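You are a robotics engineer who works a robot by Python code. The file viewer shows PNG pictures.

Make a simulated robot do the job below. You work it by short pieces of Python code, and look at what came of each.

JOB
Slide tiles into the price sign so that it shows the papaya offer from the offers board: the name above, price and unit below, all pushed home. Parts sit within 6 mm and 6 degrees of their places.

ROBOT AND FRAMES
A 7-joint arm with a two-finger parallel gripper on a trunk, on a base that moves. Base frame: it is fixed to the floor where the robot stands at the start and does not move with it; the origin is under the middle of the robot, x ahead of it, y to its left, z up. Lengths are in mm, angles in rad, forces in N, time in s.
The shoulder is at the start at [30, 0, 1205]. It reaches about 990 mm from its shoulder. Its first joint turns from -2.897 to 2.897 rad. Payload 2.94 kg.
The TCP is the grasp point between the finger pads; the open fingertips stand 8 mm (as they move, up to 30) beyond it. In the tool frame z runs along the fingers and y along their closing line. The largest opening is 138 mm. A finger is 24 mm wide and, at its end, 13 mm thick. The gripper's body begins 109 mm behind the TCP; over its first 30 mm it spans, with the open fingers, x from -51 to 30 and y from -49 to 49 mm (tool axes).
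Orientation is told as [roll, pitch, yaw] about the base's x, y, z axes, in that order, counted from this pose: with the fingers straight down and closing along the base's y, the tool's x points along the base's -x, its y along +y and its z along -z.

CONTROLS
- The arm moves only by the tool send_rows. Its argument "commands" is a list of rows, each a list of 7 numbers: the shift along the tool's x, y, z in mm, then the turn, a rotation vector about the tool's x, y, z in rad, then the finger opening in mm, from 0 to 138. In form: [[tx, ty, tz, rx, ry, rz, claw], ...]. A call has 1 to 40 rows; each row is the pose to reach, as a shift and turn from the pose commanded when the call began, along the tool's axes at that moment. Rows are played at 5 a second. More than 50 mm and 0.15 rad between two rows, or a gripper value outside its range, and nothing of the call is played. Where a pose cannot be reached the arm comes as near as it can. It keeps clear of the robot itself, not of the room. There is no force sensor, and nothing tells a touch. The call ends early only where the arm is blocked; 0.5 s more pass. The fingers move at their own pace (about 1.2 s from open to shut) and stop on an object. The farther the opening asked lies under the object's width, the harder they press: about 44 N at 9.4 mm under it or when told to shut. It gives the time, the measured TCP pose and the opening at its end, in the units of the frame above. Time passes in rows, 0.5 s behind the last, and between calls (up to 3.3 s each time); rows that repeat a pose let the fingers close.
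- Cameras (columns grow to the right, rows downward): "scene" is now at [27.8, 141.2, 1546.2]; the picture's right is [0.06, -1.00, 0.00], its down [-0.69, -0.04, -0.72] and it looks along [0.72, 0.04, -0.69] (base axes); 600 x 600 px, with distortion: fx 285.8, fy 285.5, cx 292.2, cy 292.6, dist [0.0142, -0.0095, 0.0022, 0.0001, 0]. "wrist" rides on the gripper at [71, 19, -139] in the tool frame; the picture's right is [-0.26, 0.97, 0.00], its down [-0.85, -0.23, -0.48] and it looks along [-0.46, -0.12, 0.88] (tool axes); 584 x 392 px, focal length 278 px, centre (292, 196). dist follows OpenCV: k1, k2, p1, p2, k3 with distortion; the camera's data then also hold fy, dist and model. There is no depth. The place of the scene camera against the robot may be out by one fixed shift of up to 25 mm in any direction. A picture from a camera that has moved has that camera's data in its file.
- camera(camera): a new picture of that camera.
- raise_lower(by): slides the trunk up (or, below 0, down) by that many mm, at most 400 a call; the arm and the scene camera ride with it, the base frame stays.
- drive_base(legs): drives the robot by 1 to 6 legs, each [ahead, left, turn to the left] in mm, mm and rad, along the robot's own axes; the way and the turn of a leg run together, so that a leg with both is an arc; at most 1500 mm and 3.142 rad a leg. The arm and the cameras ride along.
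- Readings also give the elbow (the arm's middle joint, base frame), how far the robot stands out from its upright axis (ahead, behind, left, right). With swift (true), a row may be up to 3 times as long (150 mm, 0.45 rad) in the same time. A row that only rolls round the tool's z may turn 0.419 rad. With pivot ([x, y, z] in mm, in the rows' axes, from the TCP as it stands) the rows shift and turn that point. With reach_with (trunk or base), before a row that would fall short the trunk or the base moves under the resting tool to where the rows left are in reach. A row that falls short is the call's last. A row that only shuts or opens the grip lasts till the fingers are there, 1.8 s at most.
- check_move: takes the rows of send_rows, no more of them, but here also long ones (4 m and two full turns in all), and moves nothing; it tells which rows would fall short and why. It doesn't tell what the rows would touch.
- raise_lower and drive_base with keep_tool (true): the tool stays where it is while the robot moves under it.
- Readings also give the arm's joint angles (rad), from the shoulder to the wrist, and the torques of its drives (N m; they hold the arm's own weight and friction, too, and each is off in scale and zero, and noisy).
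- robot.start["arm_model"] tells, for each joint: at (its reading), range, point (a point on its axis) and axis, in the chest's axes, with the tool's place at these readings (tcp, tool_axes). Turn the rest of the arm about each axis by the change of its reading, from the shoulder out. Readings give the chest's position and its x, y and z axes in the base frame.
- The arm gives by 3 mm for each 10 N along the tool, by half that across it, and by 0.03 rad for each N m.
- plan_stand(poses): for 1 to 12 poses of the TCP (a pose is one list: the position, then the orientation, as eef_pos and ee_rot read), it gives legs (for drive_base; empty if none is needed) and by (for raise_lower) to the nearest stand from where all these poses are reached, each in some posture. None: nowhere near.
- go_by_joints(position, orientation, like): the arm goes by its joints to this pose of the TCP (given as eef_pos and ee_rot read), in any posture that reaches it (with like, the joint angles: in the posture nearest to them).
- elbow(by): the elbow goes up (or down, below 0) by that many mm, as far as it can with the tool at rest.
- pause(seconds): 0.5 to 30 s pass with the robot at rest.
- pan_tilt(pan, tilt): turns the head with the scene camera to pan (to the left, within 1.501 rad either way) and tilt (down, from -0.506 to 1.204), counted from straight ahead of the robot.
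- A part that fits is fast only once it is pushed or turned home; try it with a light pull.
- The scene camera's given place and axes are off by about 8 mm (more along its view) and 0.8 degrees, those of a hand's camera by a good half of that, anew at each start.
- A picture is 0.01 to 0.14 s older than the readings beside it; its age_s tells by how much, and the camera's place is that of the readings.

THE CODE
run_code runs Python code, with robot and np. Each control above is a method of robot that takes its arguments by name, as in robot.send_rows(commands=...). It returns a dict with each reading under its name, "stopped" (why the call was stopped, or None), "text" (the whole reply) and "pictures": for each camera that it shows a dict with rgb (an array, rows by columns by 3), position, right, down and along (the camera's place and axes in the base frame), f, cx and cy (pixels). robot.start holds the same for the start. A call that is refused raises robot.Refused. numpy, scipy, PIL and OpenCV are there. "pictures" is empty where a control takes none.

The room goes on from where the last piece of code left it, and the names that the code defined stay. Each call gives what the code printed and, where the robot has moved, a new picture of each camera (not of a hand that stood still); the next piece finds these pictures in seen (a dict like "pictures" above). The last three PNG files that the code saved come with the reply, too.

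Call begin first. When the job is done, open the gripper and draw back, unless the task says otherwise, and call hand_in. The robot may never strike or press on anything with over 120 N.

Request:
begin()

```text
The code runs in /workdir/runs/start0.
time_s: 0.0
eef_pos: [198.3, 289.9, 1240.3]
ee_rot: [0.0, 0.001, 0.0]
finger_gap: 138.2
joint angles: [-1.107, -0.122, -0.058, 1.943, -0.007, 1.321, 1.052]
joint torques: [0.62, -7.87, 0.03, -7.28, -0.01, 0.0, 0.0]
elbow: [29.8, -12.2, 1567.0]
trunk travel left (down, up): [-425.0, 29.0]
robot x, y, heading: [-2.2, 1.5, -0.003]
stands out: [283.0, 283.0, 385.0, 283.0]
chest position: [-0.2, 0.3, 1204.2]
chest axes: [[1.0, 0.0, 0.0], [0.0, 1.0, 0.0], [0.0, 0.0, 1.0]]
head pan, tilt: [0.058, 0.763]
at 0 s; pictures: scene, wrist
```

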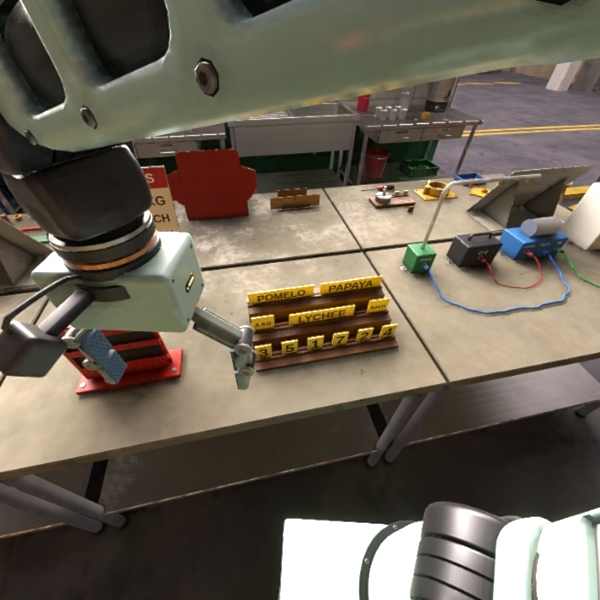

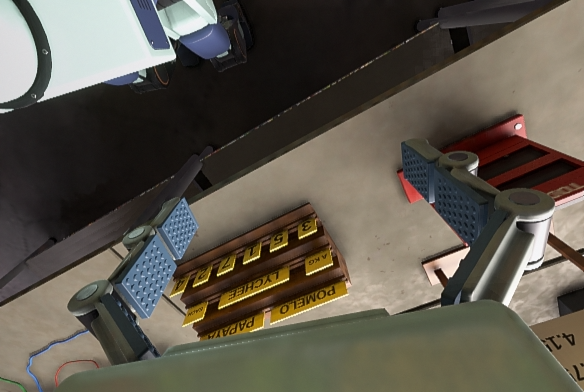

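```python
import json
s=robot.start
for k,v in s.items():
    if k=='pictures':
        for c,p in v.items():
            print(c,{a:(b if a!='rgb' else b.shape) for a,b in p.items()})
    else: print(k,v)
```

```text
stopped None
text time_s: 0.0
eef_pos: [198.3, 289.9, 1240.3]
ee_rot: [0.0, 0.001, 0.0]
finger_gap: 138.2
joint angles: [-1.107, -0.122, -0.058, 1.943, -0.007, 1.321, 1.052]
joint torques: [0.62, -7.87, 0.03, -7.28, -0.01, 0.0, 0.0]
elbow: [29.8, -12.2, 1567.0]
trunk travel left (down, up): [-425.0, 29.0]
robot x, y, heading: [-2.2, 1.5, -0.003]
stands out: [283.0, 283.0, 385.0, 283.0]
chest position: [-0.2, 0.3, 1204.2]
chest axes: [[1.0, 0.0, 0.0], [0.0, 1.0, 0.0], [0.0, 0.0, 1.0]]
head pan, tilt: [0.058, 0.763]
time_s 0.0
eef_pos [198.3, 289.9, 1240.3]
ee_rot [0.0, 0.001, 0.0]
finger_gap 138.2
joint angles [-1.107, -0.122, -0.058, 1.943, -0.007, 1.321, 1.052]
joint torques [0.62, -7.87, 0.03, -7.28, -0.01, 0.0, 0.0]
elbow [29.8, -12.2, 1567.0]
trunk travel left (down, up) [-425.0, 29.0]
robot x, y, heading [-2.2, 1.5, -0.003]
stands out [283.0, 283.0, 385.0, 283.0]
chest position [-0.2, 0.3, 1204.2]
chest axes [[1.0, 0.0, 0.0], [0.0, 1.0, 0.0], [0.0, 0.0, 1.0]]
head pan, tilt [0.058, 0.763]
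scene {'position': array([  27.8,  141.2, 1546.2]), 'right': array([ 0.0575, -0.9983,  0.    ]), 'down': array([-0.6896, -0.0397, -0.7231]), 'along': array([ 0.722 ,  0.0416, -0.6907]), 'f': 285.8, 'cx': 292.2, 'cy': 292.6, 'fy': 285.5, 'dist': array([ 0.0142, -0.0095,  0.0022,  0.0001,  0.    ]), 'model': 'radial', 'age_s': 0.032, 'rgb': (600, 600, 3)}
wrist {'position': array([ 128.3,  311.5, 1381.1]), 'right': array([0.2612, 0.9653, 0.0013]), 'down': array([ 0.8485, -0.2303,  0.4765]), 'along': array([ 0.4602, -0.1233, -0.8792]), 'f': 278.4, 'cx': 292.0, 'cy': 196.0, 'age_s': 0.019, 'rgb': (392, 584, 3)}
arm_model {'at': [-1.10671, -0.12217, -0.0569, 1.94203, -0.00716, 1.32156, 1.05191], 'range': [[-2.86234, 2.86234], [-1.46608, 2.05949], [-2.56563, 2.56563], [0.03491, 2.56563], [-2.86234, 2.86234], [-2.00713, 2.00713], [-3.00197, 3.00197]], 'point': [[30.0, 0.0, -140.0], [30.0, 0.0, 0.0], [24.1, -11.8, 107.2], [27.3, -9.8, 361.5], [85.5, 91.7, 367.0], [199.9, 292.0, 308.3], [199.9, 292.0, 238.3]], 'axis': [[0.0, 0.0, -1.0], [-0.8942, 0.4476, 0.0], [-0.0545, -0.1089, 0.9926], [-0.8675, 0.4974, 0.0069], [0.4805, 0.8416, -0.2468], [-0.8684, 0.4958, 0.0], [-0.0001, -0.0001, -1.0]], 'slides': [False, False, False, False, False, False, False], 'tcp': [199.8, 292.0, 36.3], 'tool_axes': [[-1.0, -0.0001, 0.0001], [-0.0001, 1.0, -0.0001], [-0.0001, -0.0001, -1.0]]}
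at 0 s; pictures: none, as the robot has not moved
```

```python
import cv2, numpy as np
from PIL import Image
from scipy.spatial.transform import Rotation as Rot
np.set_printoptions(precision=3,suppress=True,linewidth=160)
R0=np.diag([-1.,1,-1])
def rpy2R(r): return Rot.from_euler('xyz',r).as_matrix()@R0
def R2rpy(R): return Rot.from_matrix(R@R0.T).as_euler('xyz')
def Kd(p):
    K=np.array([[p['f'],0,p['cx']],[0,p.get('fy',p['f']),p['cy']],[0,0,1.]])
    return K,np.array(p.get('dist',np.zeros(5)),float)
def camR(p):
    M=np.array([p['right'],p['down'],p['along']],float).T
    U,_,Vt=np.linalg.svd(M); return U@Vt
def ray(p,uv):
    K,d=Kd(p)
    x=cv2.undistortPoints(np.array([[uv]],float),K,d)[0,0]
    v=camR(p)@np.array([x[0],x[1],1.]); return np.array(p['position'],float),v/np.linalg.norm(v)
def proj(p,X):
    K,d=Kd(p); X=np.atleast_2d(np.array(X,float))
    Xc=(X-p['position'])@camR(p)
    return cv2.projectPoints(Xc,np.zeros(3),np.zeros(3),K,d)[0][:,0]
def tri(obs):
    A=np.zeros((3,3));b=np.zeros(3)
    for p,uv in obs:
        o,v=ray(p,uv);M=np.eye(3)-np.outer(v,v);A+=M;b+=M@o
    X=np.linalg.solve(A,b)
    return X,[np.round(proj(p,X)[0]-uv,1) for p,uv in obs]
def onz(p,uv,z):
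    o,v=ray(p,uv);return o+v*(z-o[2])/v[2]
def crop(p,box,s,name,grid=None):
    im=p['rgb'] if isinstance(p,dict) else p
    x0,y0,x1,y1=box
    c=cv2.resize(np.ascontiguousarray(im[y0:y1,x0:x1]),None,fx=s,fy=s,interpolation=cv2.INTER_CUBIC)
    if grid:
        for x in range((x0//grid+1)*grid,x1,grid):
            X=int((x-x0+.5)*s);cv2.line(c,(X,0),(X,8),(0,255,255),1);cv2.putText(c,str(x),(X-12,20),0,.4,(0,255,255),1)
        for y in range((y0//grid+1)*grid,y1,grid):
            Y=int((y-y0+.5)*s);cv2.line(c,(0,Y),(8,Y),(0,255,255),1);cv2.putText(c,str(y),(10,Y+4),0,.4,(0,255,255),1)
    Image.fromarray(c).save(name);return c
S0=robot.start['pictures']['scene'];W0=robot.start['pictures']['wrist']
crop(S0,(40,140,440,420),3,'a.png',20)
crop(W0,(140,80,584,392),2.5,'b.png',20)
print(tri([(S0,(257,372)),(W0,(308,203))]))
print(tri([(S0,(77,391)),(W0,(521,115))]))
print(tri([(S0,(181,375)),(W0,(398,171))]))
```

```text
(array([446.765, 264.433, 829.154]), [array([-0.1,  0.8]), array([0.2, 0.9])])
(array([ 274.517,  567.645, 1029.327]), [array([ 1.1, -0.9]), array([ 1. , -1.7])])
(array([410.405, 463.2  , 852.594]), [array([-0.6,  1.6]), array([0.1, 2.1])])
at 0 s; pictures: a.png, b.png
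```

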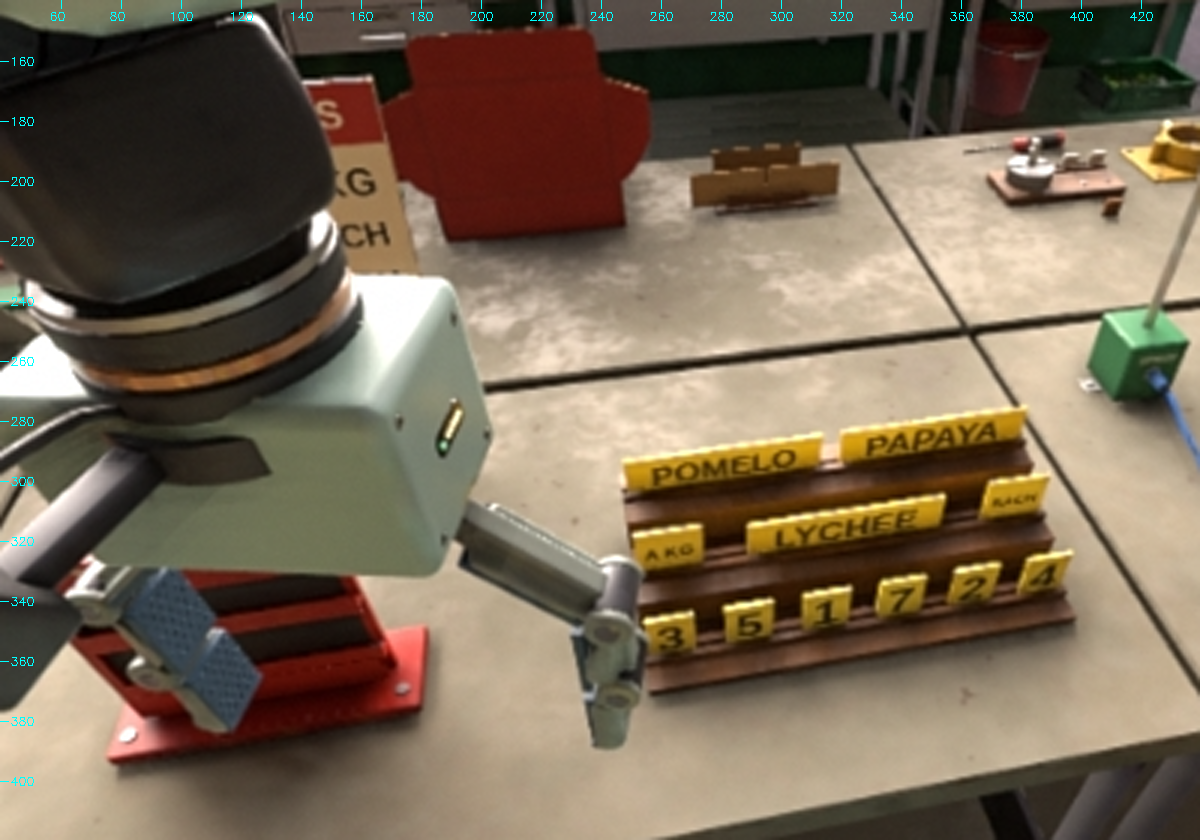

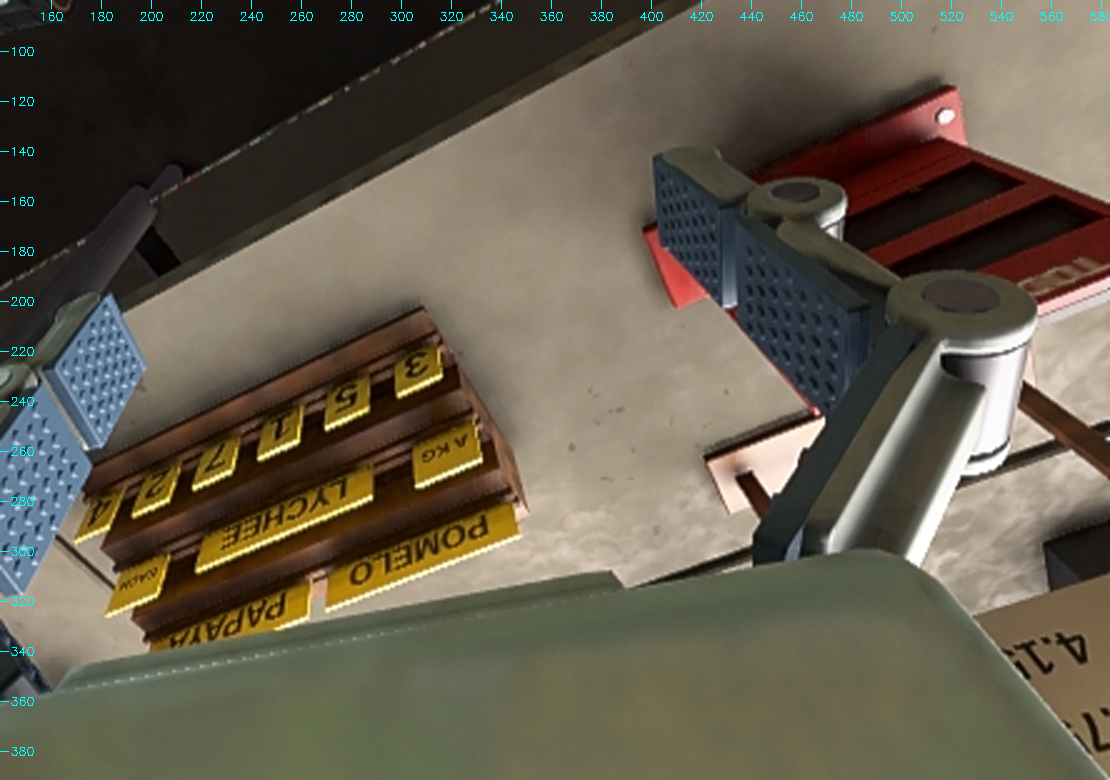

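```python
ST={}
def upd(r):
    ST['r']=r; ST['p']=np.array(r['eef_pos'],float); ST['R']=rpy2R(r['ee_rot']); ST['gap']=r['finger_gap']; return r
upd(robot.start); ST['cp']=ST['p'].copy(); ST['cR']=ST['R'].copy(); ST['claw']=138
def sync(): ST['cp']=ST['p'].copy(); ST['cR']=ST['R'].copy()
def mkrows(wps,step=40,rstep=0.12,claw=None,p0=None,R0_=None):
    # wps: list of (p,R[,claw]) absolute
    p0=ST['cp'] if p0 is None else p0; Rs=ST['cR'] if R0_ is None else R0_
    rows=[];pp,Rp=p0,Rs; cl=ST['claw'] if claw is None else claw
    for w in wps:
        p=np.array(w[0],float);R=Rp if w[1] is None else w[1]
        if len(w)>2: cl=w[2]
        rv=Rot.from_matrix(Rp.T@R).as_rotvec()
        n=max(1,int(np.ceil(max(np.linalg.norm(p-pp)/step,np.linalg.norm(rv)/rstep))))
        for i in range(1,n+1):
            pi=pp+(p-pp)*i/n;Ri=Rp@Rot.from_rotvec(rv*i/n).as_matrix()
            rows.append([*(Rs.T@(pi-p0)),*Rot.from_matrix(Rs.T@Ri).as_rotvec(),cl])
        pp,Rp=p,R
    return [[float(x) for x in r] for r in rows],pp,Rp,cl
def brief(r):
    print('t',r['time_s'],'p',r['eef_pos'],'rot',r['ee_rot'],'gap',r['finger_gap'],'stopped',r['stopped'])
def path(wps,step=40,rstep=0.12,claw=None,hold=0,quiet=False,**kw):
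    rows,p,R,cl=mkrows(wps,step,rstep,claw)
    rows+= [rows[-1]]*hold
    assert len(rows)<=40,len(rows)
    r=upd(robot.send_rows(commands=rows,**kw)); ST['claw']=cl
    ST['cp']=p;ST['cR']=R
    e=ST['p']-p; er=Rot.from_matrix(ST['R']@R.T).as_rotvec()
    if not quiet: brief(r); print('   err',e,er)
    if r['stopped']: print(r['text']); sync()
    return r
def mv(p,R=None,**kw): return path([(p,R)],**kw)
def chk(wps):
    rows,p,R,cl=mkrows(wps,step=4000,rstep=3)
    r=robot.check_move(commands=rows); print(r['text']); return r
def cam(c='wrist'):
    return robot.camera(camera=c)['pictures'][c]
chk([((230,-80,1240),R0)])
r=mv((230,-80,1240),R0)
print(r['text'])
r=upd(robot.pan_tilt(pan=0.55,tilt=0.72))
```

```text
every row is in reach
t 2.5 p [229.4, -77.5, 1239.7] rot [0.007, 0.003, 0.001] gap 138.2 stopped None
   err [-0.6  2.5 -0.3] [0.007 0.003 0.001]
time_s: 2.5
eef_pos: [229.4, -77.5, 1239.7]
ee_rot: [0.007, 0.003, 0.001]
finger_gap: 138.2
joint angles: [-0.86, -0.759, -0.66, 2.222, -0.429, 1.562, 0.351]
joint torques: [1.19, 4.7, 4.39, -6.26, -0.08, -0.07, 0.04]
elbow: [-101.7, -186.9, 1484.9]
joints allow a turn about the tool's z of: [3.316, -4.014]
trunk travel left (down, up): [-425.0, 29.0]
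robot x, y, heading: [-2.2, 1.5, -0.003]
stands out: [283.0, 283.0, 283.0, 283.0]
chest position: [-0.2, -0.1, 1203.7]
chest axes: [[1.0, 0.0, 0.0], [0.0, 1.0, -0.0003], [0.0, 0.0003, 1.0]]
head pan, tilt: [0.058, 0.763]
at 4 s; pictures: scene, wrist
```

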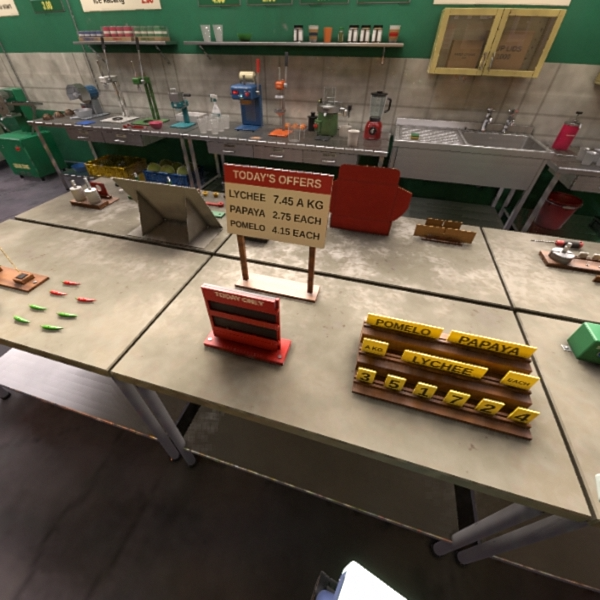

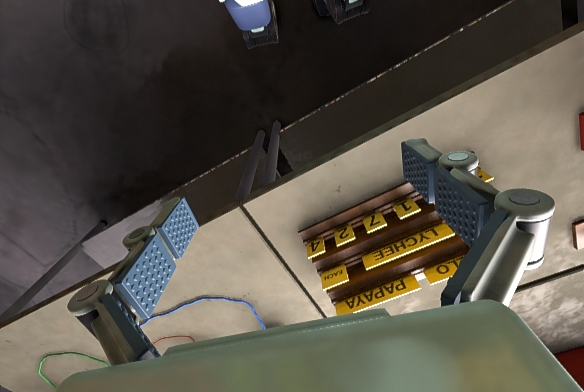

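```python
S1=seen['scene'];W1=seen['wrist']
crop(S1,(210,150,350,260),7,'a.png',20)
crop(S1,(190,270,310,375),9,'b.png',10)
crop(S1,(340,300,550,450),5,'c.png',20)
print({k:v for k,v in S1.items() if k!='rgb'})
print(tri([(S0,(257,372)),(W0,(308,203)),(S1,(352.5,391.5))]))
print(tri([(S0,(397,347)),(W1,(298,231)),(S1,(531,439))]))
```

```text
{'position': array([  14.6,  192.6, 1550. ]), 'right': array([ 0.52 , -0.854,  0.   ]), 'down': array([-0.564, -0.344, -0.751]), 'along': array([ 0.641,  0.391, -0.661]), 'f': 285.8, 'cx': 292.2, 'cy': 292.6, 'fy': 285.5, 'dist': array([ 0.014, -0.009,  0.002,  0.   ,  0.   ]), 'model': 'radial', 'age_s': 0.046}
(array([446.612, 264.493, 831.503]), [array([-0.2,  0.4]), array([0.2, 1.3]), array([-0.2,  0.8])])
(array([ 553.445, -146.249,  829.777]), [array([0.7, 1.2]), array([1.3, 2.9]), array([-0.7,  1.6])])
at 4 s; pictures: a.png, b.png, c.png
```

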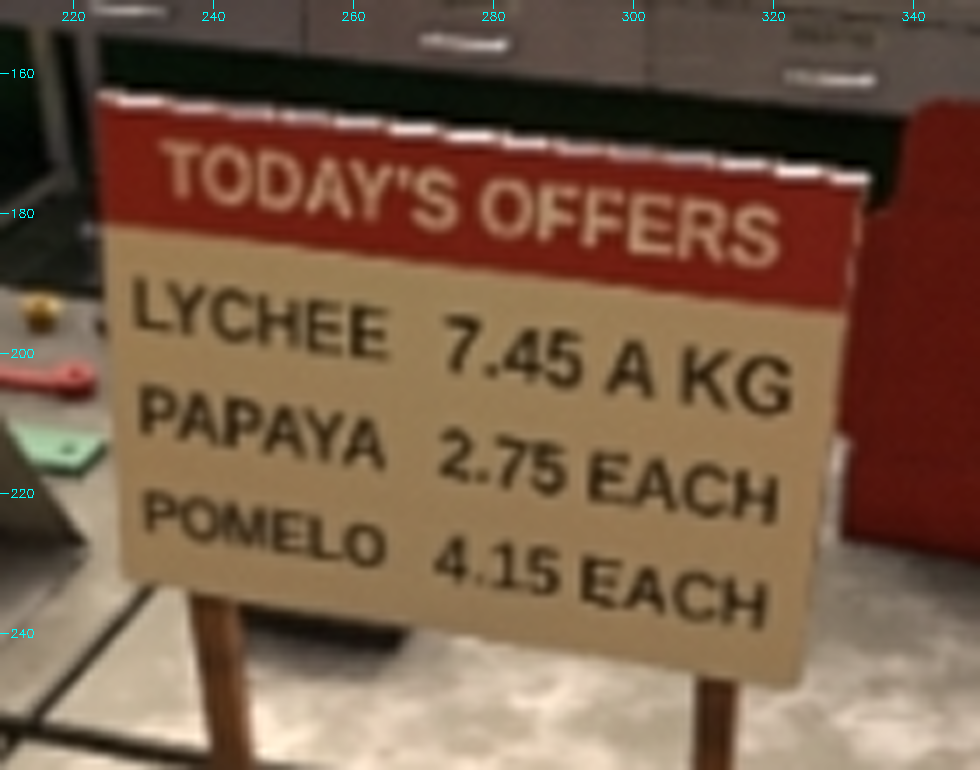

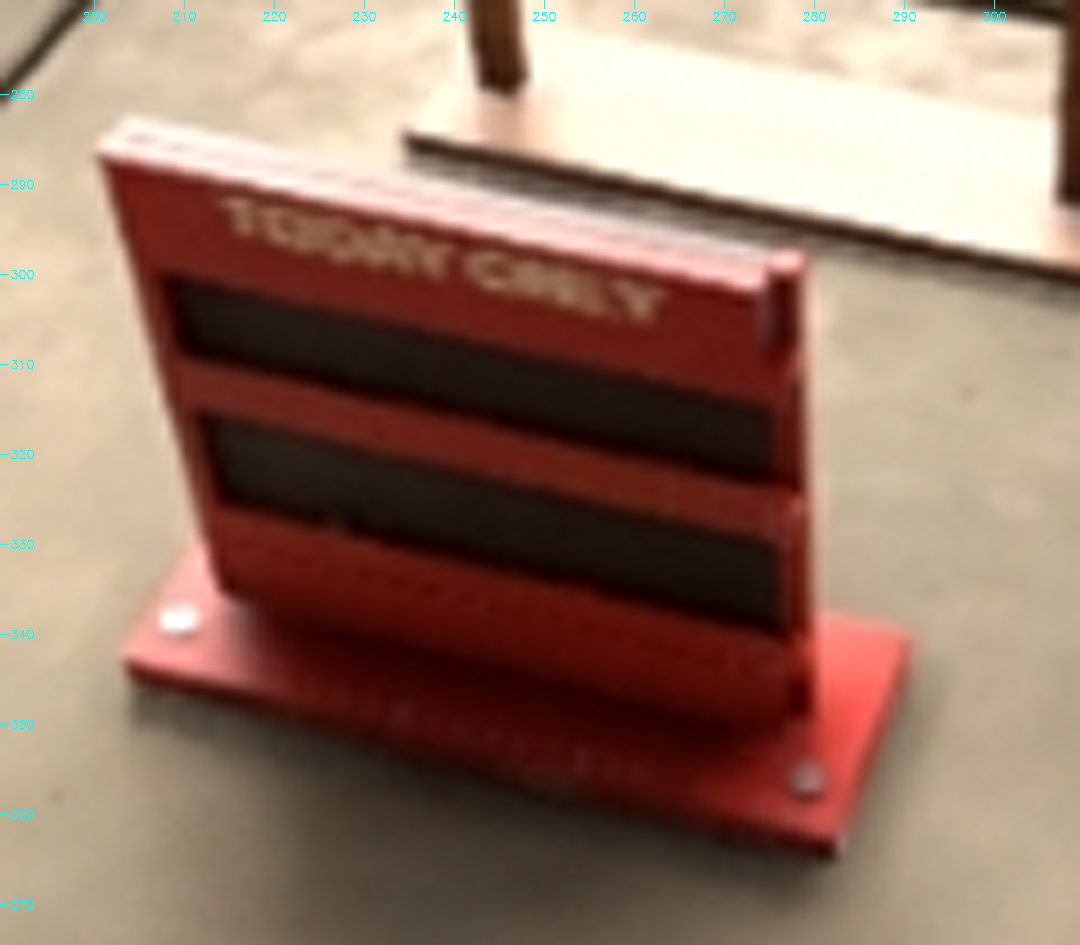

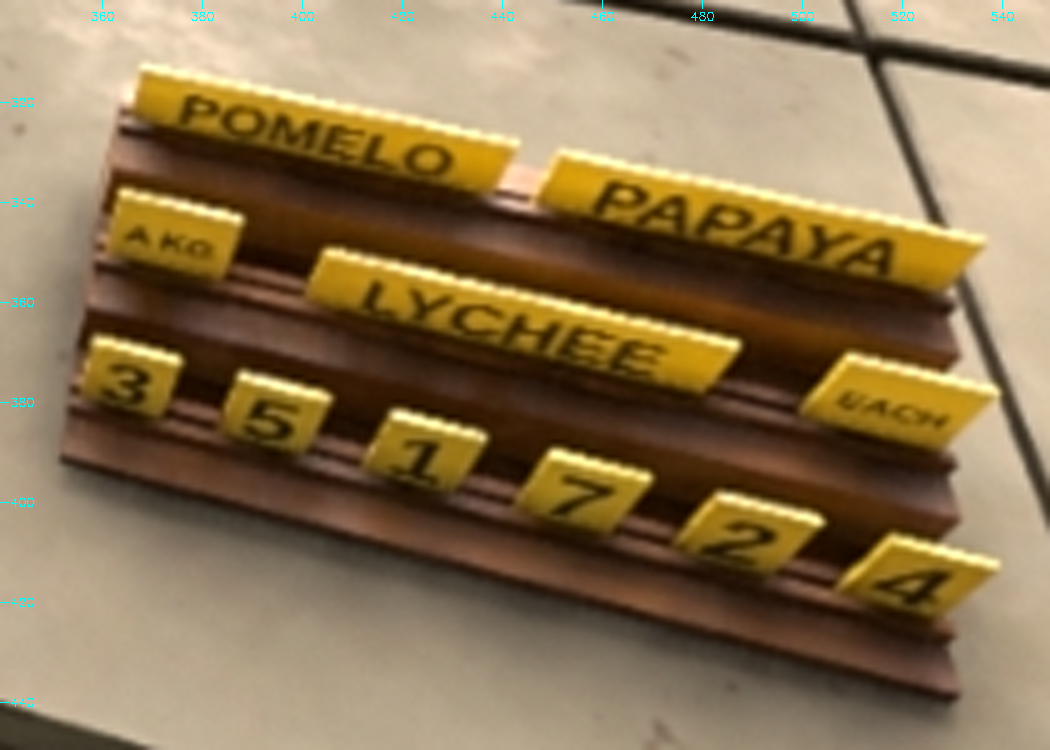

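```python
for n,uv,z in [('edgeL',(112,371),822),('edgeR',(590,517),822),('sFL',(203.5,342.5),832),('sFR',(282.5,363),832),('sBR',(291,340),832),('signBL',(214,335),832),('signBR',(278,350),832),('offer base L',(234.5,285),830),('offer base R',(315,302),830)]:
    print(n,onz(S1,uv,z))
print(tri([(S0,(77,391.5)),(S1,(203.5,342.5))]))
print(tri([(S0,(181,375)),(W0,(397,171)),(S1,(282.5,363))]))
print(tri([(S0,(182,349)),(W0,(410,202)),(S1,(291,340))]))
print('papaya TR',tri([(S0,(381.5,276)),(W1,(337,316)),(S1,(536,347))]))
print('pomelo TL',tri([(S0,(247,293)),(W0,(347,293)),(S1,(367.5,313))]))
print('3 TL',tri([(S0,(255,346)),(W0,(316,230)),(S1,(357.5,367))]))
print('offer TR',tri([(S0,(163,165)),(S1,(333.5,175))]))
```

```text
edgeL [150.535 893.373 822.   ]
edgeR [ 447.417 -255.317  822.   ]
sFL [361.074 732.583 832.   ]
sFR [426.362 477.081 832.   ]
sBR [513.444 500.92  832.   ]
signBL [401.228 725.592 832.   ]
signBR [459.01  514.687 832.   ]
offer base L [634.182 835.565 830.   ]
offer base R [712.295 519.437 830.   ]
(array([383.703, 766.143, 788.333]), [array([-0.1,  0.5]), array([ 0.2, -0.4])])
(array([399.993, 456.434, 873.604]), [array([-1.6,  1.2]), array([0.8, 2.5]), array([0.8, 1.3])])
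(array([472.341, 474.058, 885.151]), [array([-0.9,  1. ]), array([1.3, 2.8]), array([0.4, 1.5])])
papaya TR (array([ 741.62 , -104.39 ,  944.518]), [array([-0.3,  2. ]), array([0.6, 6. ]), array([-1.5,  2.2])])
pomelo TL (array([617.069, 306.605, 963.204]), [array([0.3, 2.6]), array([2.5, 4.8]), array([0.2, 1.1])])
3 TL (array([482.687, 271.591, 895.628]), [array([-0.8,  2. ]), array([1. , 2.8]), array([0.8, 0.7])])
offer TR (array([ 760.368,  513.534, 1275.981]), [array([0.1, 0.8]), array([ 0.2, -0.7])])
at 4 s; pictures: none, as the robot has not moved
```

```python
A=np.radians(14.5)
N=np.array([np.cos(A),np.sin(A),0]);L=np.array([-np.sin(A),np.cos(A),0]);Z=np.array([0,0,1.])
WF=np.array([N,L,Z]).T
def W(n,l,z): return WF@np.array([n,l,z],float)
def toW(X): return np.array(X)@WF
def onn(p,uv,n):
    o,v=ray(p,uv);return o+v*(n-o@N)/(v@N)
for nm,uv in [('TR',(275,302)),('TL',(200.5,287)),('up top',(275,315)),('up bot',(275,323.5)),('lo top',(276,330)),('lo bot',(276,340))]:
    print(nm,toW(onn(S1,uv,574)))
def Rw(yaw=0,pitch=0,roll=0):  # degrees, in work frame; pitch>0 points fingers forward
    return WF@Rot.from_euler('z',yaw,degrees=True).as_matrix()@Rot.from_euler('y',-pitch,degrees=True).as_matrix()@Rot.from_euler('z',roll,degrees=True).as_matrix()@R0
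VIEWS={}
def snap(name,c='wrist'):
    r=robot.camera(camera=c); p=r['pictures'][c]
    if 'eef_pos' in r: upd(r)
    p['tp']=ST['p'].copy();p['tR']=ST['R'].copy();p['gap']=ST['gap'];VIEWS[name]=p;return p
R=Rw(0,30)
chk([(W(300,200,1200),Rw(0,15)),(W(440,440,1040),R)])
```

```text
TR [ 574.     385.    1034.555]
TL [ 574.     606.173 1032.278]
up top [574.    387.073 984.981]
up bot [574.    388.527 950.158]
lo top [574.    386.596 923.142]
lo bot [574.    388.387 877.514]
would fall short: row 2 (row 2: the arm would meet the robot's body; short by 238.0 mm and 0.192 rad; another posture of the arm reaches the last pose; with reach_with the robot looks for a place from which the rows are in reach)
at 4 s; pictures: scene, wrist
```

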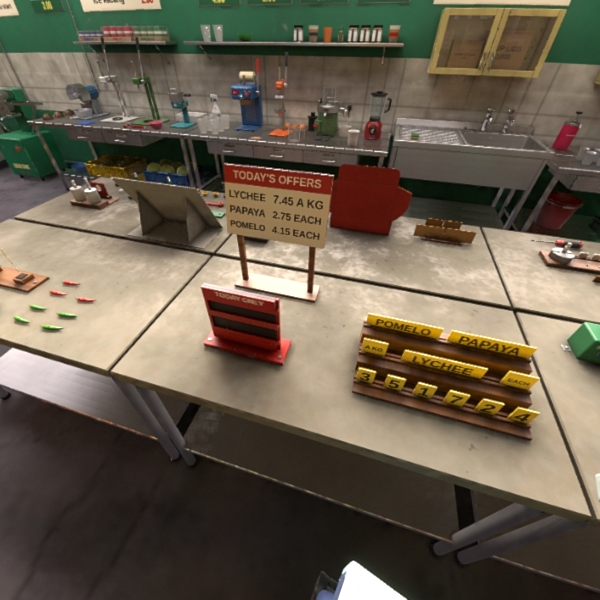

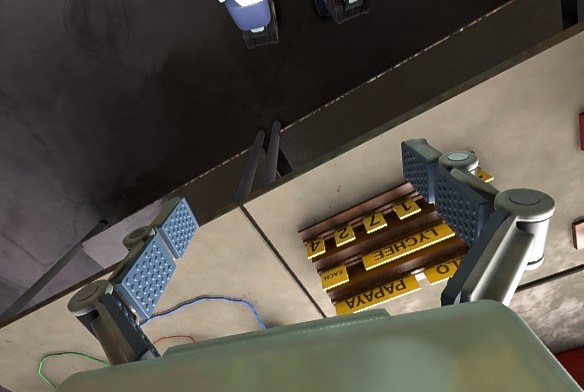

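```python
chk([(W(450,0,1200),Rw(0,15)),(W(450,250,1150),Rw(0,25)),(W(440,440,1040),R)])
chk([(W(450,0,1200),Rw(0,15)),(W(450,250,1150),Rw(0,25)),(W(440,350,1040),Rw(30,30))])
def Rt(t,side=1,yaw=0,lean=0):
    # fingers point down, tilted t deg toward +L ; side=+1 camera on left/upper side; -1 on the right/lower side
    t=np.radians(t); z=-Z*np.cos(t)+L*np.sin(t); y=N*side; x=np.cross(y,z)
    return Rot.from_rotvec(Z*np.radians(yaw)).as_matrix()@Rot.from_rotvec(L*np.radians(lean)).as_matrix()@np.array([x,y,z]).T
def pose(p,R): return [float(x) for x in (*p,*R2rpy(R))]
for side in (1,-1):
    ps=[pose(W(574,360,900),Rt(45,side)),pose(W(574,360,970),Rt(45,side)),pose(W(530,-200,890),Rt(45,side)),pose(W(660,-250,950),Rt(45,side)),pose(W(530,50,890),Rt(45,side)),pose(W(574,360,900),Rt(70,side))]
    print(robot.plan_stand(poses=ps)['text'])
    chk([(W(450,0,1200),Rt(45,side)),(W(574,360,1000),Rt(45,side)),(W(574,360,900),Rt(45,side)),(W(530,-200,890),Rt(45,side))])
```

```text
every row is in reach
every row is in reach
legs: [[75.0, -75.0, 0.0]]
by: 0.0
every row is in reach
legs: [[75.0, -75.0, 0.0]]
by: 0.0
every row is in reach
at 4 s; pictures: scene, wrist
```

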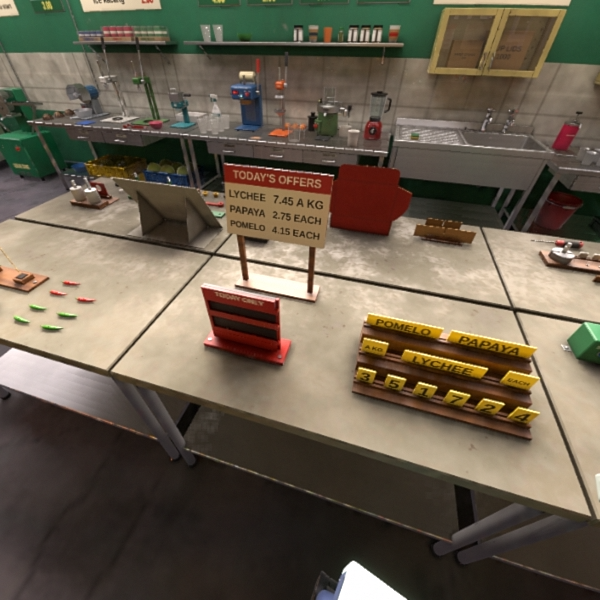

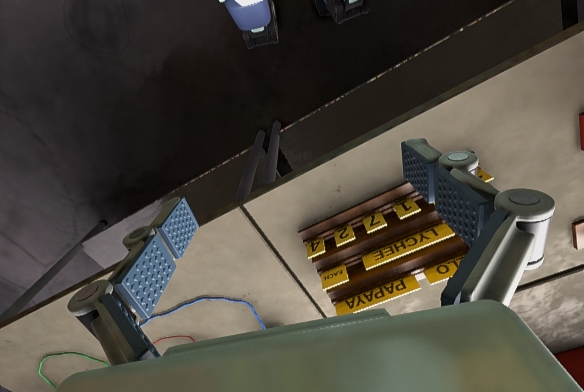

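```python
r=path([(W(450,0,1200),Rw(0,15)),(W(450,250,1150),Rw(0,25)),(W(450,470,1010),Rw(0,32))],hold=2)
print(r['joint angles'],r['elbow'])
p=snap('s1'); print(toW(p['position']))
Image.fromarray(cv2.resize(p['rgb'][::-1,::-1],None,fx=2,fy=2,interpolation=cv2.INTER_CUBIC)).save('a.png')
```

```text
t 8.2 p [380.4, 331.4, 1157.2] rot [-0.005, -0.42, 0.253] gap 138.2 stopped stopped in row 16: the arm was blocked (arm near the robot's body); the commanded pose is now the measured one
   err [  62.412 -236.3    147.2  ] [-0.039  0.133 -0.002]
time_s: 8.2
eef_pos: [380.4, 331.4, 1157.2]
ee_rot: [-0.005, -0.42, 0.253]
finger_gap: 138.2
joint angles: [-0.965, 0.108, -0.073, 2.012, -0.372, 0.714, 0.885]
joint torques: [0.99, -11.92, -0.38, -7.18, -0.33, -0.46, 0.05]
elbow: [75.4, 60.4, 1559.9]
joints allow a turn about the tool's z of: [0.873, -3.84]
trunk travel left (down, up): [-425.0, 29.0]
robot x, y, heading: [-2.2, 1.4, -0.003]
stands out: [415.0, 283.0, 417.0, 283.0]
chest position: [-0.7, 0.3, 1204.8]
chest axes: [[1.0, 0.0, 0.0002], [0.0, 1.0, -0.0008], [-0.0002, 0.0008, 1.0]]
head pan, tilt: [0.546, 0.721]
stopped in row 16: the arm was blocked (arm near the robot's body); the commanded pose is now the measured one
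[-0.965, 0.108, -0.073, 2.012, -0.372, 0.714, 0.885] [75.4, 60.4, 1559.9]
[ 329.373  245.553 1255.6  ]
at 8 s; pictures: scene, wrist, a.png
```

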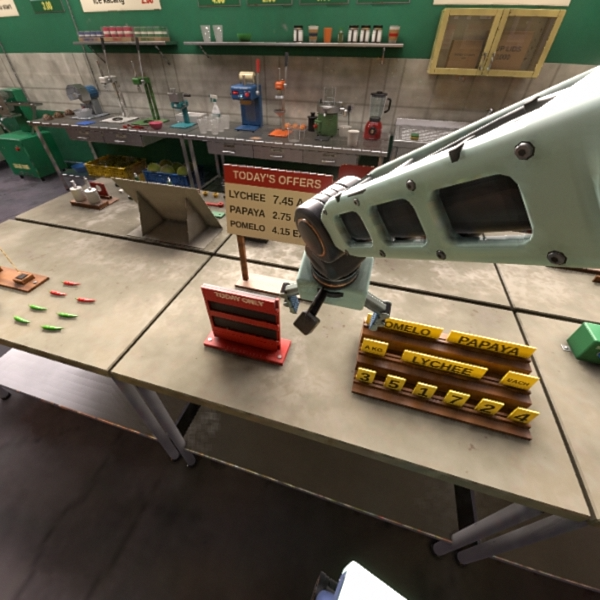

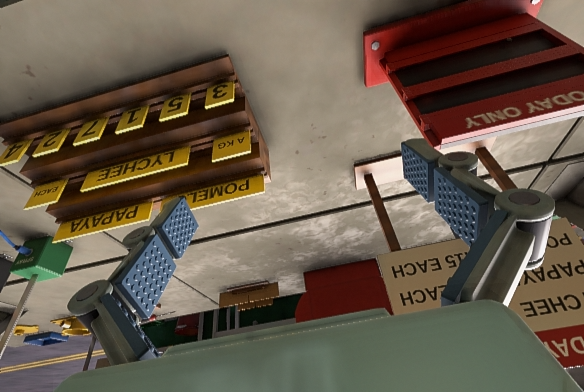

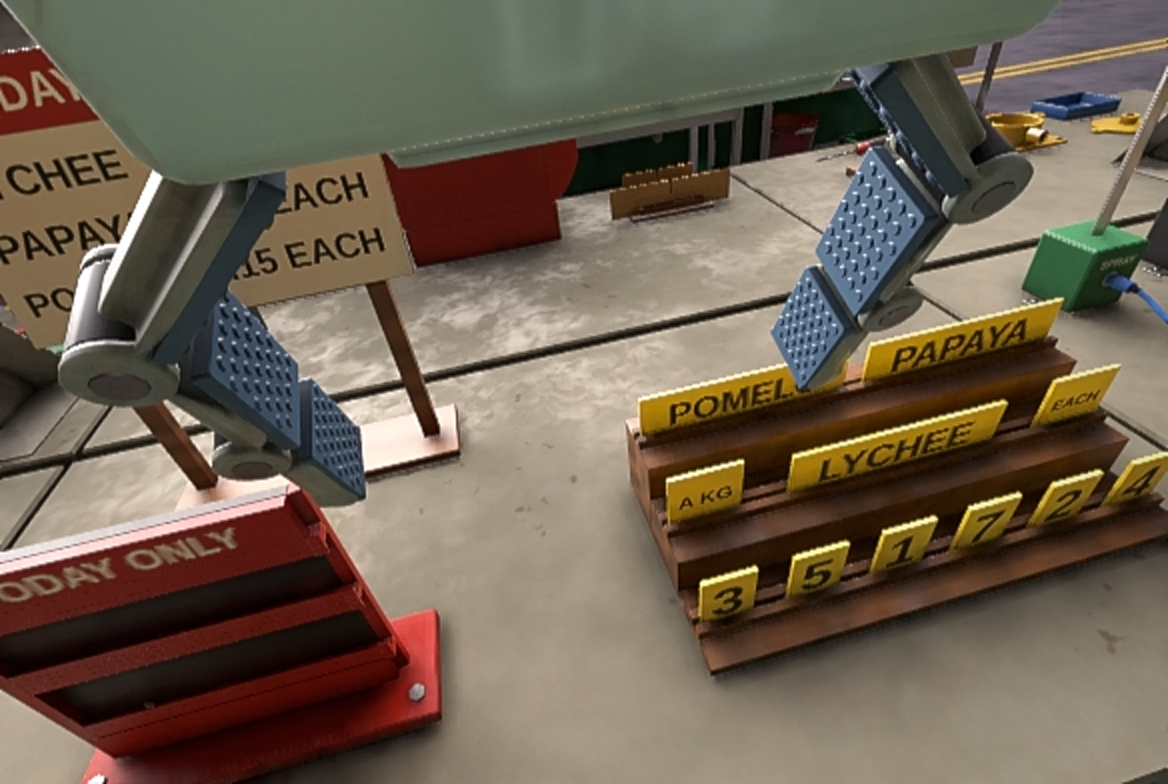

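```python
r=upd(robot.elbow(by=-130)); print(r['text']); sync()
chk([(W(450,470,1010),Rw(0,32))])
```

```text
time_s: 11.4
eef_pos: [381.3, 330.2, 1156.7]
ee_rot: [-0.003, -0.418, 0.253]
finger_gap: 138.2
joint angles: [0.291, 0.871, 1.735, 2.011, -1.295, 1.382, 1.543]
joint torques: [-0.3, -12.62, 8.77, -4.84, -0.58, 0.0, 0.06]
elbow: [301.7, -46.9, 1435.2]
trunk travel left (down, up): [-425.0, 29.0]
robot x, y, heading: [-2.2, 1.5, -0.003]
stands out: [416.0, 283.0, 416.0, 283.0]
chest position: [1.4, 0.6, 1204.8]
chest axes: [[1.0, 0.0, -0.0007], [0.0, 1.0, 0.0], [0.0007, 0.0, 1.0]]
head pan, tilt: [0.546, 0.721]
every row is in reach
at 11 s; pictures: scene, wrist
```

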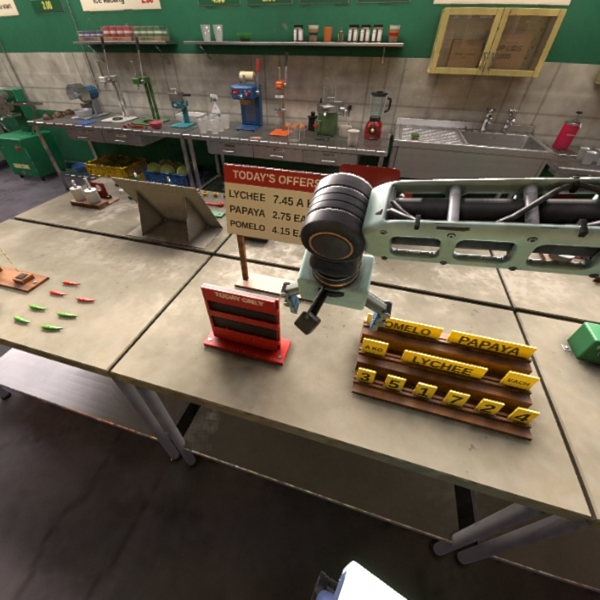

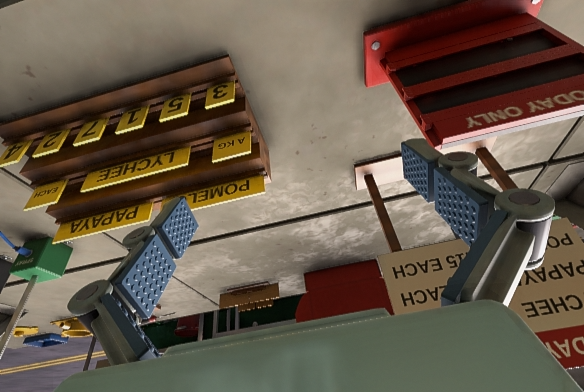

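```python
p=snap('s2')
for nm,a,b in [('TRcorner',(275,302),(438.5,148)),('baseFR',(282.5,363),(364,33)),('bolt',(279,355.5),(375,46)),('rackFL',(352.5,391.5),(226,55))]:
    X,e=tri([(S1,a),(p,b)]);print(nm,toW(X),e)
r=path([(W(450,470,1020),Rw(0,32))],hold=2)
print(r['joint angles'],r['elbow'])
p=snap('s3'); print(toW(p['position']))
def show(p,name='a.png',s=2,flip=True):
    im=p['rgb'][::-1,::-1] if flip else p['rgb']
    Image.fromarray(cv2.resize(np.ascontiguousarray(im),None,fx=s,fy=s,interpolation=cv2.INTER_CUBIC)).save(name)
show(p)
```

```text
TRcorner [ 606.757  393.555 1008.248] [array([ 1.4, -1.4]), array([ 1.9, -4.3])]
baseFR [531.295 351.309 832.264] [array([1.1, 0.5]), array([ 2.6, -0.4])]
bolt [564.72  373.256 814.956] [array([1.4, 0.8]), array([ 3.2, -0.1])]
rackFL [508.13  143.416 819.856] [array([-0.,  0.]), array([-0.,  0.])]
t 13.6 p [315.1, 567.9, 1019.5] rot [-0.006, -0.561, 0.255] gap 138.2 stopped None
   err [-2.888  0.2   -0.5  ] [-0.004 -0.004 -0.001]
[-0.604, 1.117, 1.183, 1.559, -1.648, 1.37, 1.888] [284.1, 211.9, 1352.2]
[ 313.663  489.145 1099.6  ]
at 14 s; pictures: scene, wrist, a.png
```

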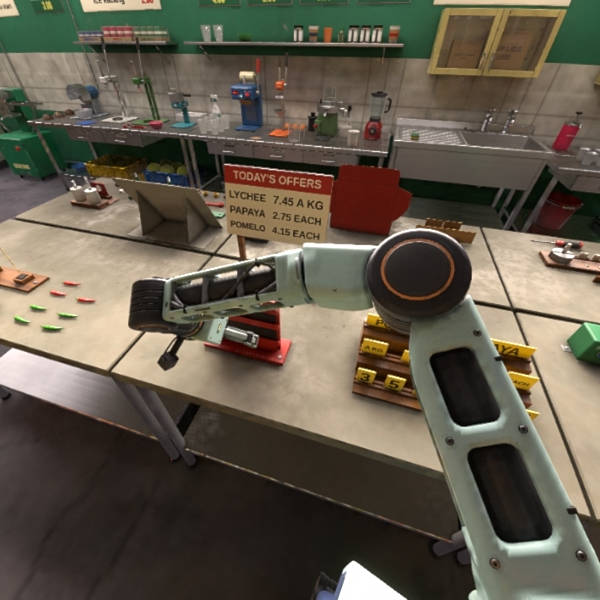

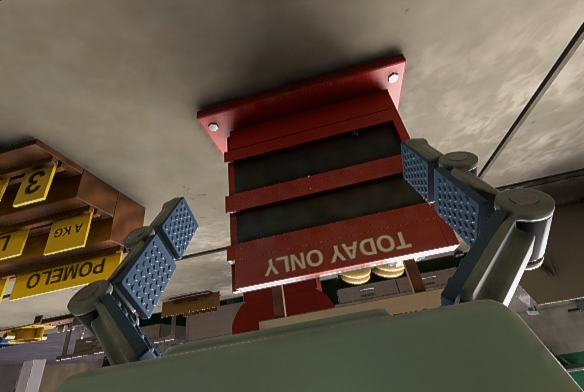

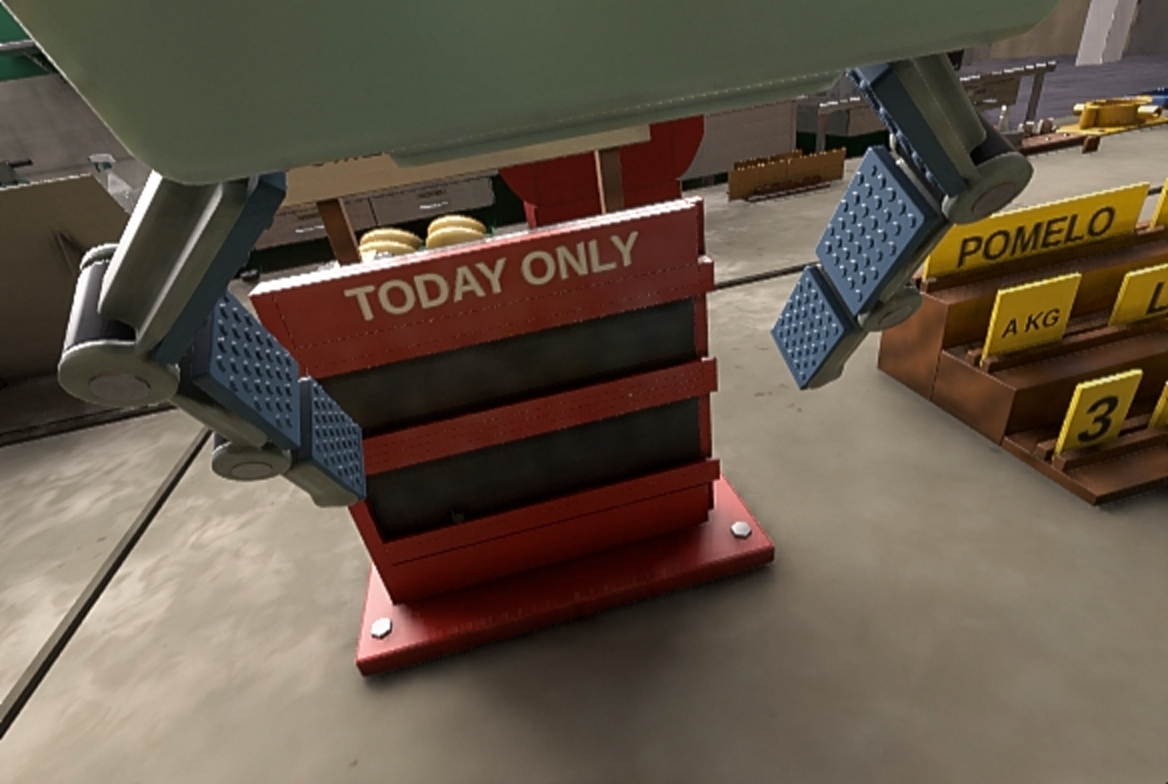

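```python
wp=[(W(450,370,1020),Rw(15,35)),(W(505,325,980),Rw(45,42))]
chk(wp)
r=path(wp,hold=2)
print(r['joint angles'],r['elbow'])
p=snap('s4'); print(toW(p['position']))
show(p)
```

```text
every row is in reach
t 15.7 p [406.7, 442.1, 979.2] rot [-0.009, -0.733, 1.052] gap 138.2 stopped None
   err [-0.841  1.01  -0.8  ] [-0.003 -0.006  0.008]
[0.136, 1.07, 1.168, 2.136, -2.22, 0.634, 1.433] [352.4, -11.9, 1366.9]
[ 386.842  234.925 1034.6  ]
at 16 s; pictures: scene, wrist, a.png
```

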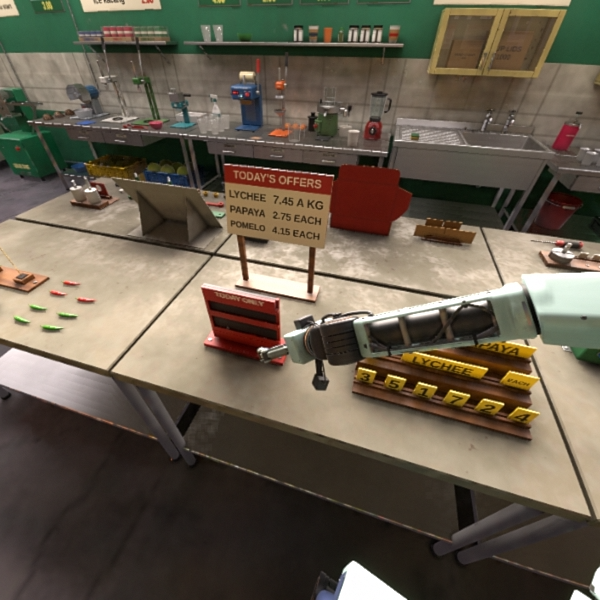

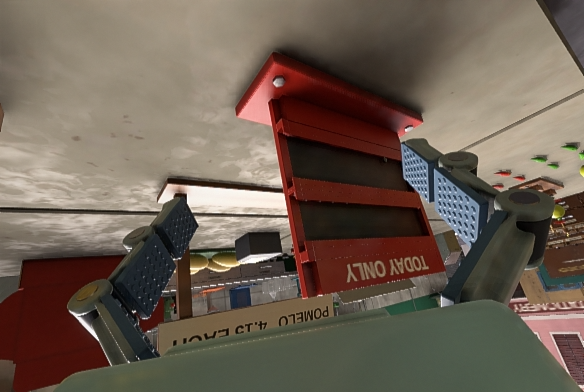

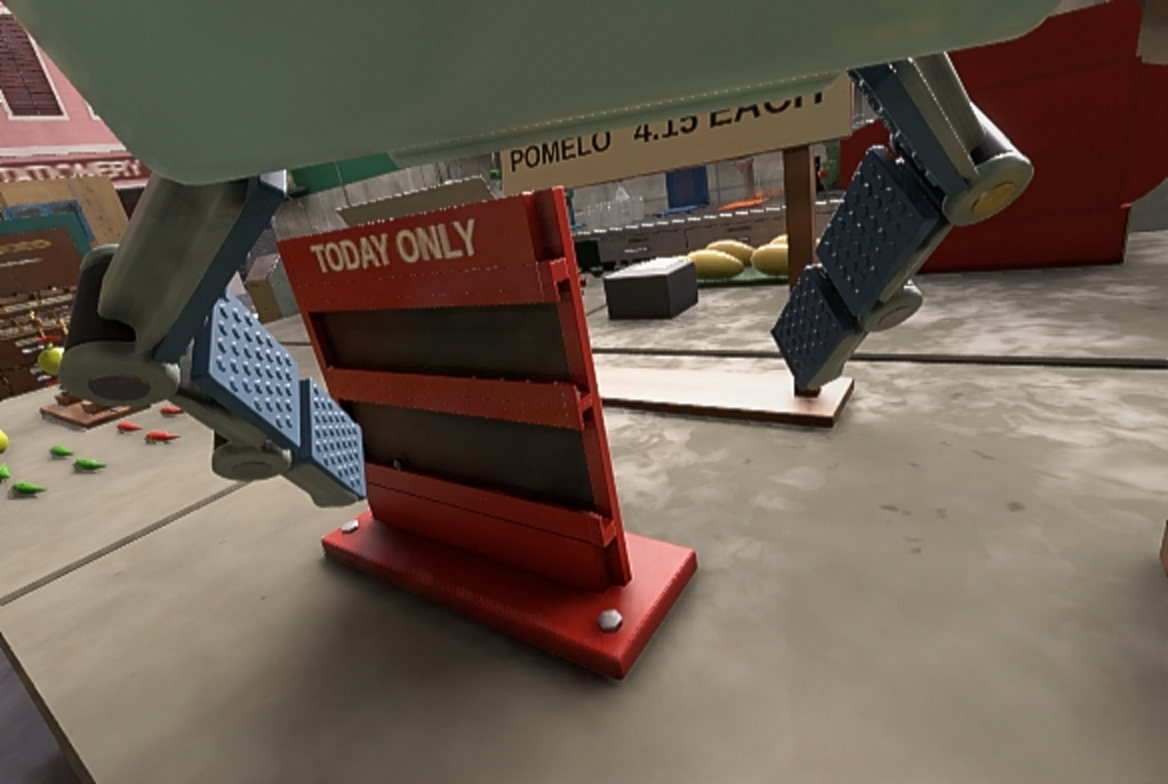

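```python
def F(x,y,s=2): # coords in flipped 2x picture -> raw
    return (583-((x+.5)/s-.5),391-((y+.5)/s-.5))
V=VIEWS
for nm,obs in [('boltR',[('s2',F(417,692)),('s3',F(741,529)),('s4',F(610,620))]),('boltL',[('s3',F(381,627)),('s4',F(350,526))]),
 ('baseFR',[('s2',F(441,714)),('s3',F(774,548)),('s4',F(622,663))]),('baseFL',[('s3',F(357,665)),('s4',F(322,540))]),
 ('midlipTR',[('s3',F(716,360)),('s4',F(579,386))]),('lolipTR',[('s3',F(719,461)),('s4',F(604,518))]),('uplipBR',[('s3',F(714,291)),('s4',F(555,304))]),('topL',[('s3',F(251,295)),('s4',F(278,240))])]:
    X,e=tri([(V[k],uv) for k,uv in obs]);print(nm,toW(X),e)
```

```text
boltR [550.731 366.642 837.192] [array([ 3.5, -0.8]), array([-1.3,  0.6]), array([-3.3, -2.3])]
boltL [554.001 592.69  835.672] [array([0.1, 0.4]), array([ 0.1, -0.3])]
baseFR [534.832 352.073 830.521] [array([4.1, 0.2]), array([-1.8,  0.5]), array([-3.3, -4. ])]
baseFL [537.796 606.279 830.56 ] [array([0.2, 1. ]), array([ 0.3, -0.8])]
midlipTR [567.099 375.769 951.991] [array([0.1, 0.7]), array([ 0.2, -0.9])]
lolipTR [566.626 375.543 883.191] [array([0.3, 1.2]), array([ 0.4, -1.6])]
uplipBR [564.322 377.3   991.334] [array([-0., -1.]), array([-0.2,  1.3])]
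topL [ 572.128  587.947 1033.681] [array([-0. , -0.1]), array([-0. ,  0.1])]
at 16 s; pictures: none, as the robot has not moved
```

```python
wp=[(W(530,300,1000),Rw(70,42)),(W(580,315,975),Rw(90,42))]
chk(wp)
r=path(wp,hold=2)
print(r['joint angles'],r['elbow'])
p=snap('s5'); print(toW(p['position']))
show(p)
```

```text
every row is in reach
t 18.0 p [481.9, 450.1, 974.2] rot [-0.002, -0.73, 1.829] gap 138.2 stopped None
   err [-0.756 -0.087 -0.8  ] [-0.003 -0.002  0.004]
[-0.335, 0.906, 0.257, 1.485, -2.353, -0.754, 1.206] [314.1, 105.7, 1398.7]
[ 559.887  170.754 1031.3  ]
at 18 s; pictures: scene, wrist, a.png
```

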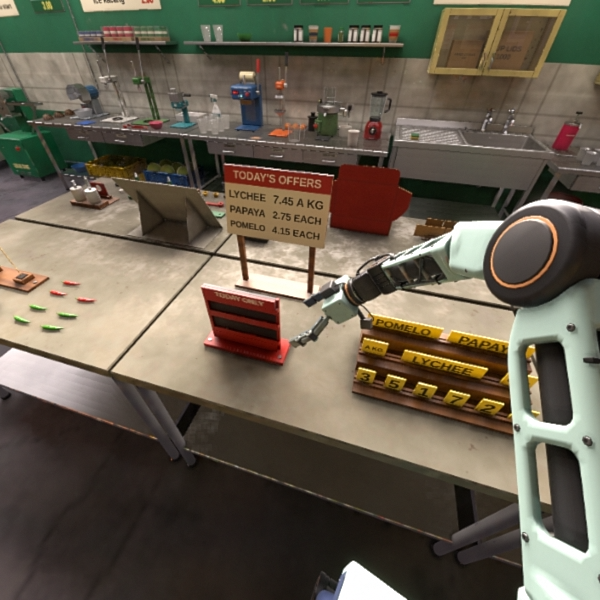

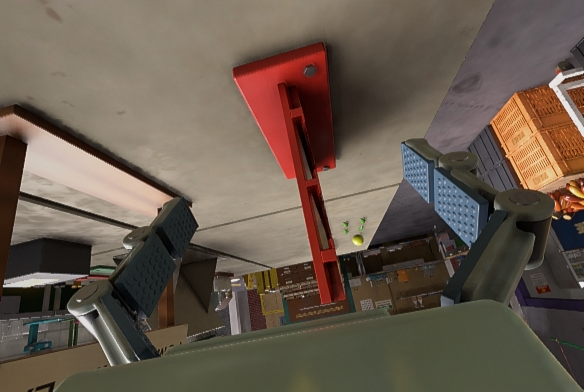

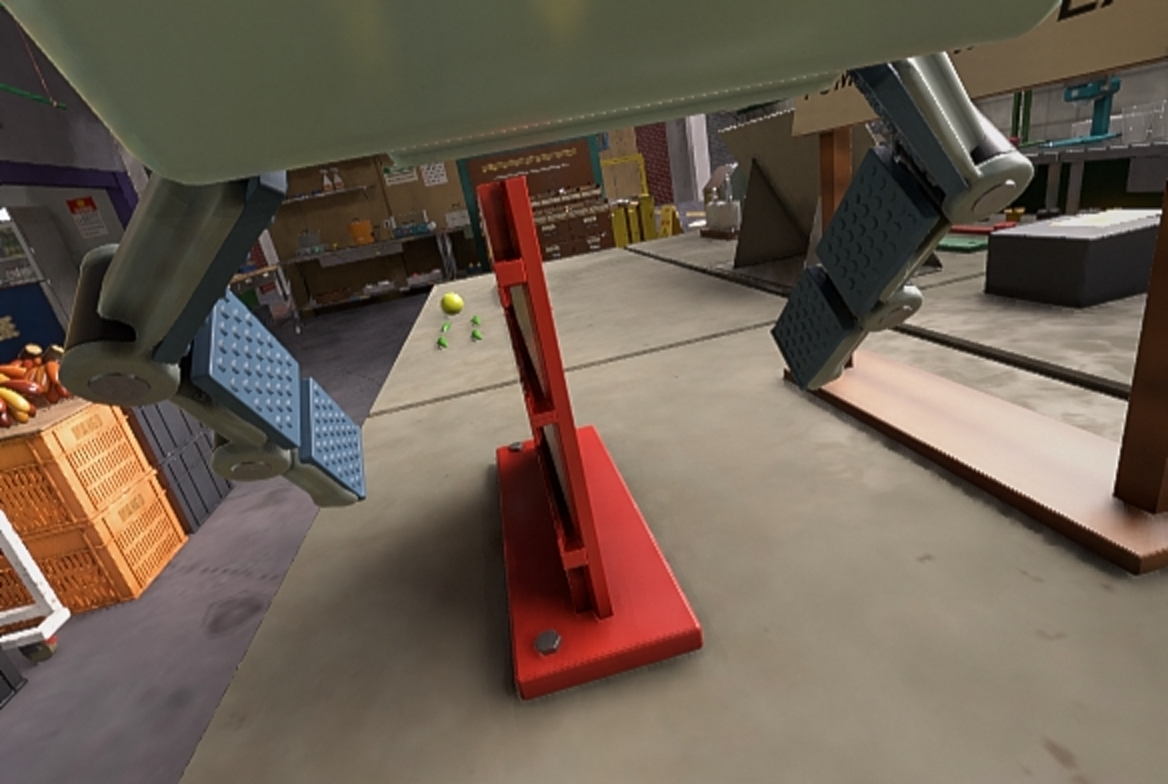

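```python
r=path([(W(580,385,975),Rw(90,52))],hold=2,step=20)
p=snap('s6'); print(toW(p['position'])); show(p,'a.png')
r=path([(W(586,385,905),Rw(90,52))],hold=2,step=20)
p=snap('s7'); print(toW(p['position'])); show(p,'b.png')
print(r['joint angles'],r['elbow'])
```

```text
t 19.4 p [464.8, 518.4, 974.9] rot [-0.001, -0.903, 1.821] gap 138.2 stopped None
   err [-0.329  0.443 -0.1  ] [-0.004 -0.002 -0.004]
[ 559.316  232.05  1006.3  ]
t 20.7 p [471.2, 520.0, 905.1] rot [-0.002, -0.907, 1.821] gap 138.2 stopped None
   err [0.262 0.54  0.1  ] [-0.    -0.001 -0.004]
[565.826 233.258 934.4  ]
[-0.314, 1.18, 0.405, 1.342, -2.227, -0.665, 1.016] [352.8, 117.5, 1310.6]
at 21 s; pictures: scene, wrist, a.png, b.png
```

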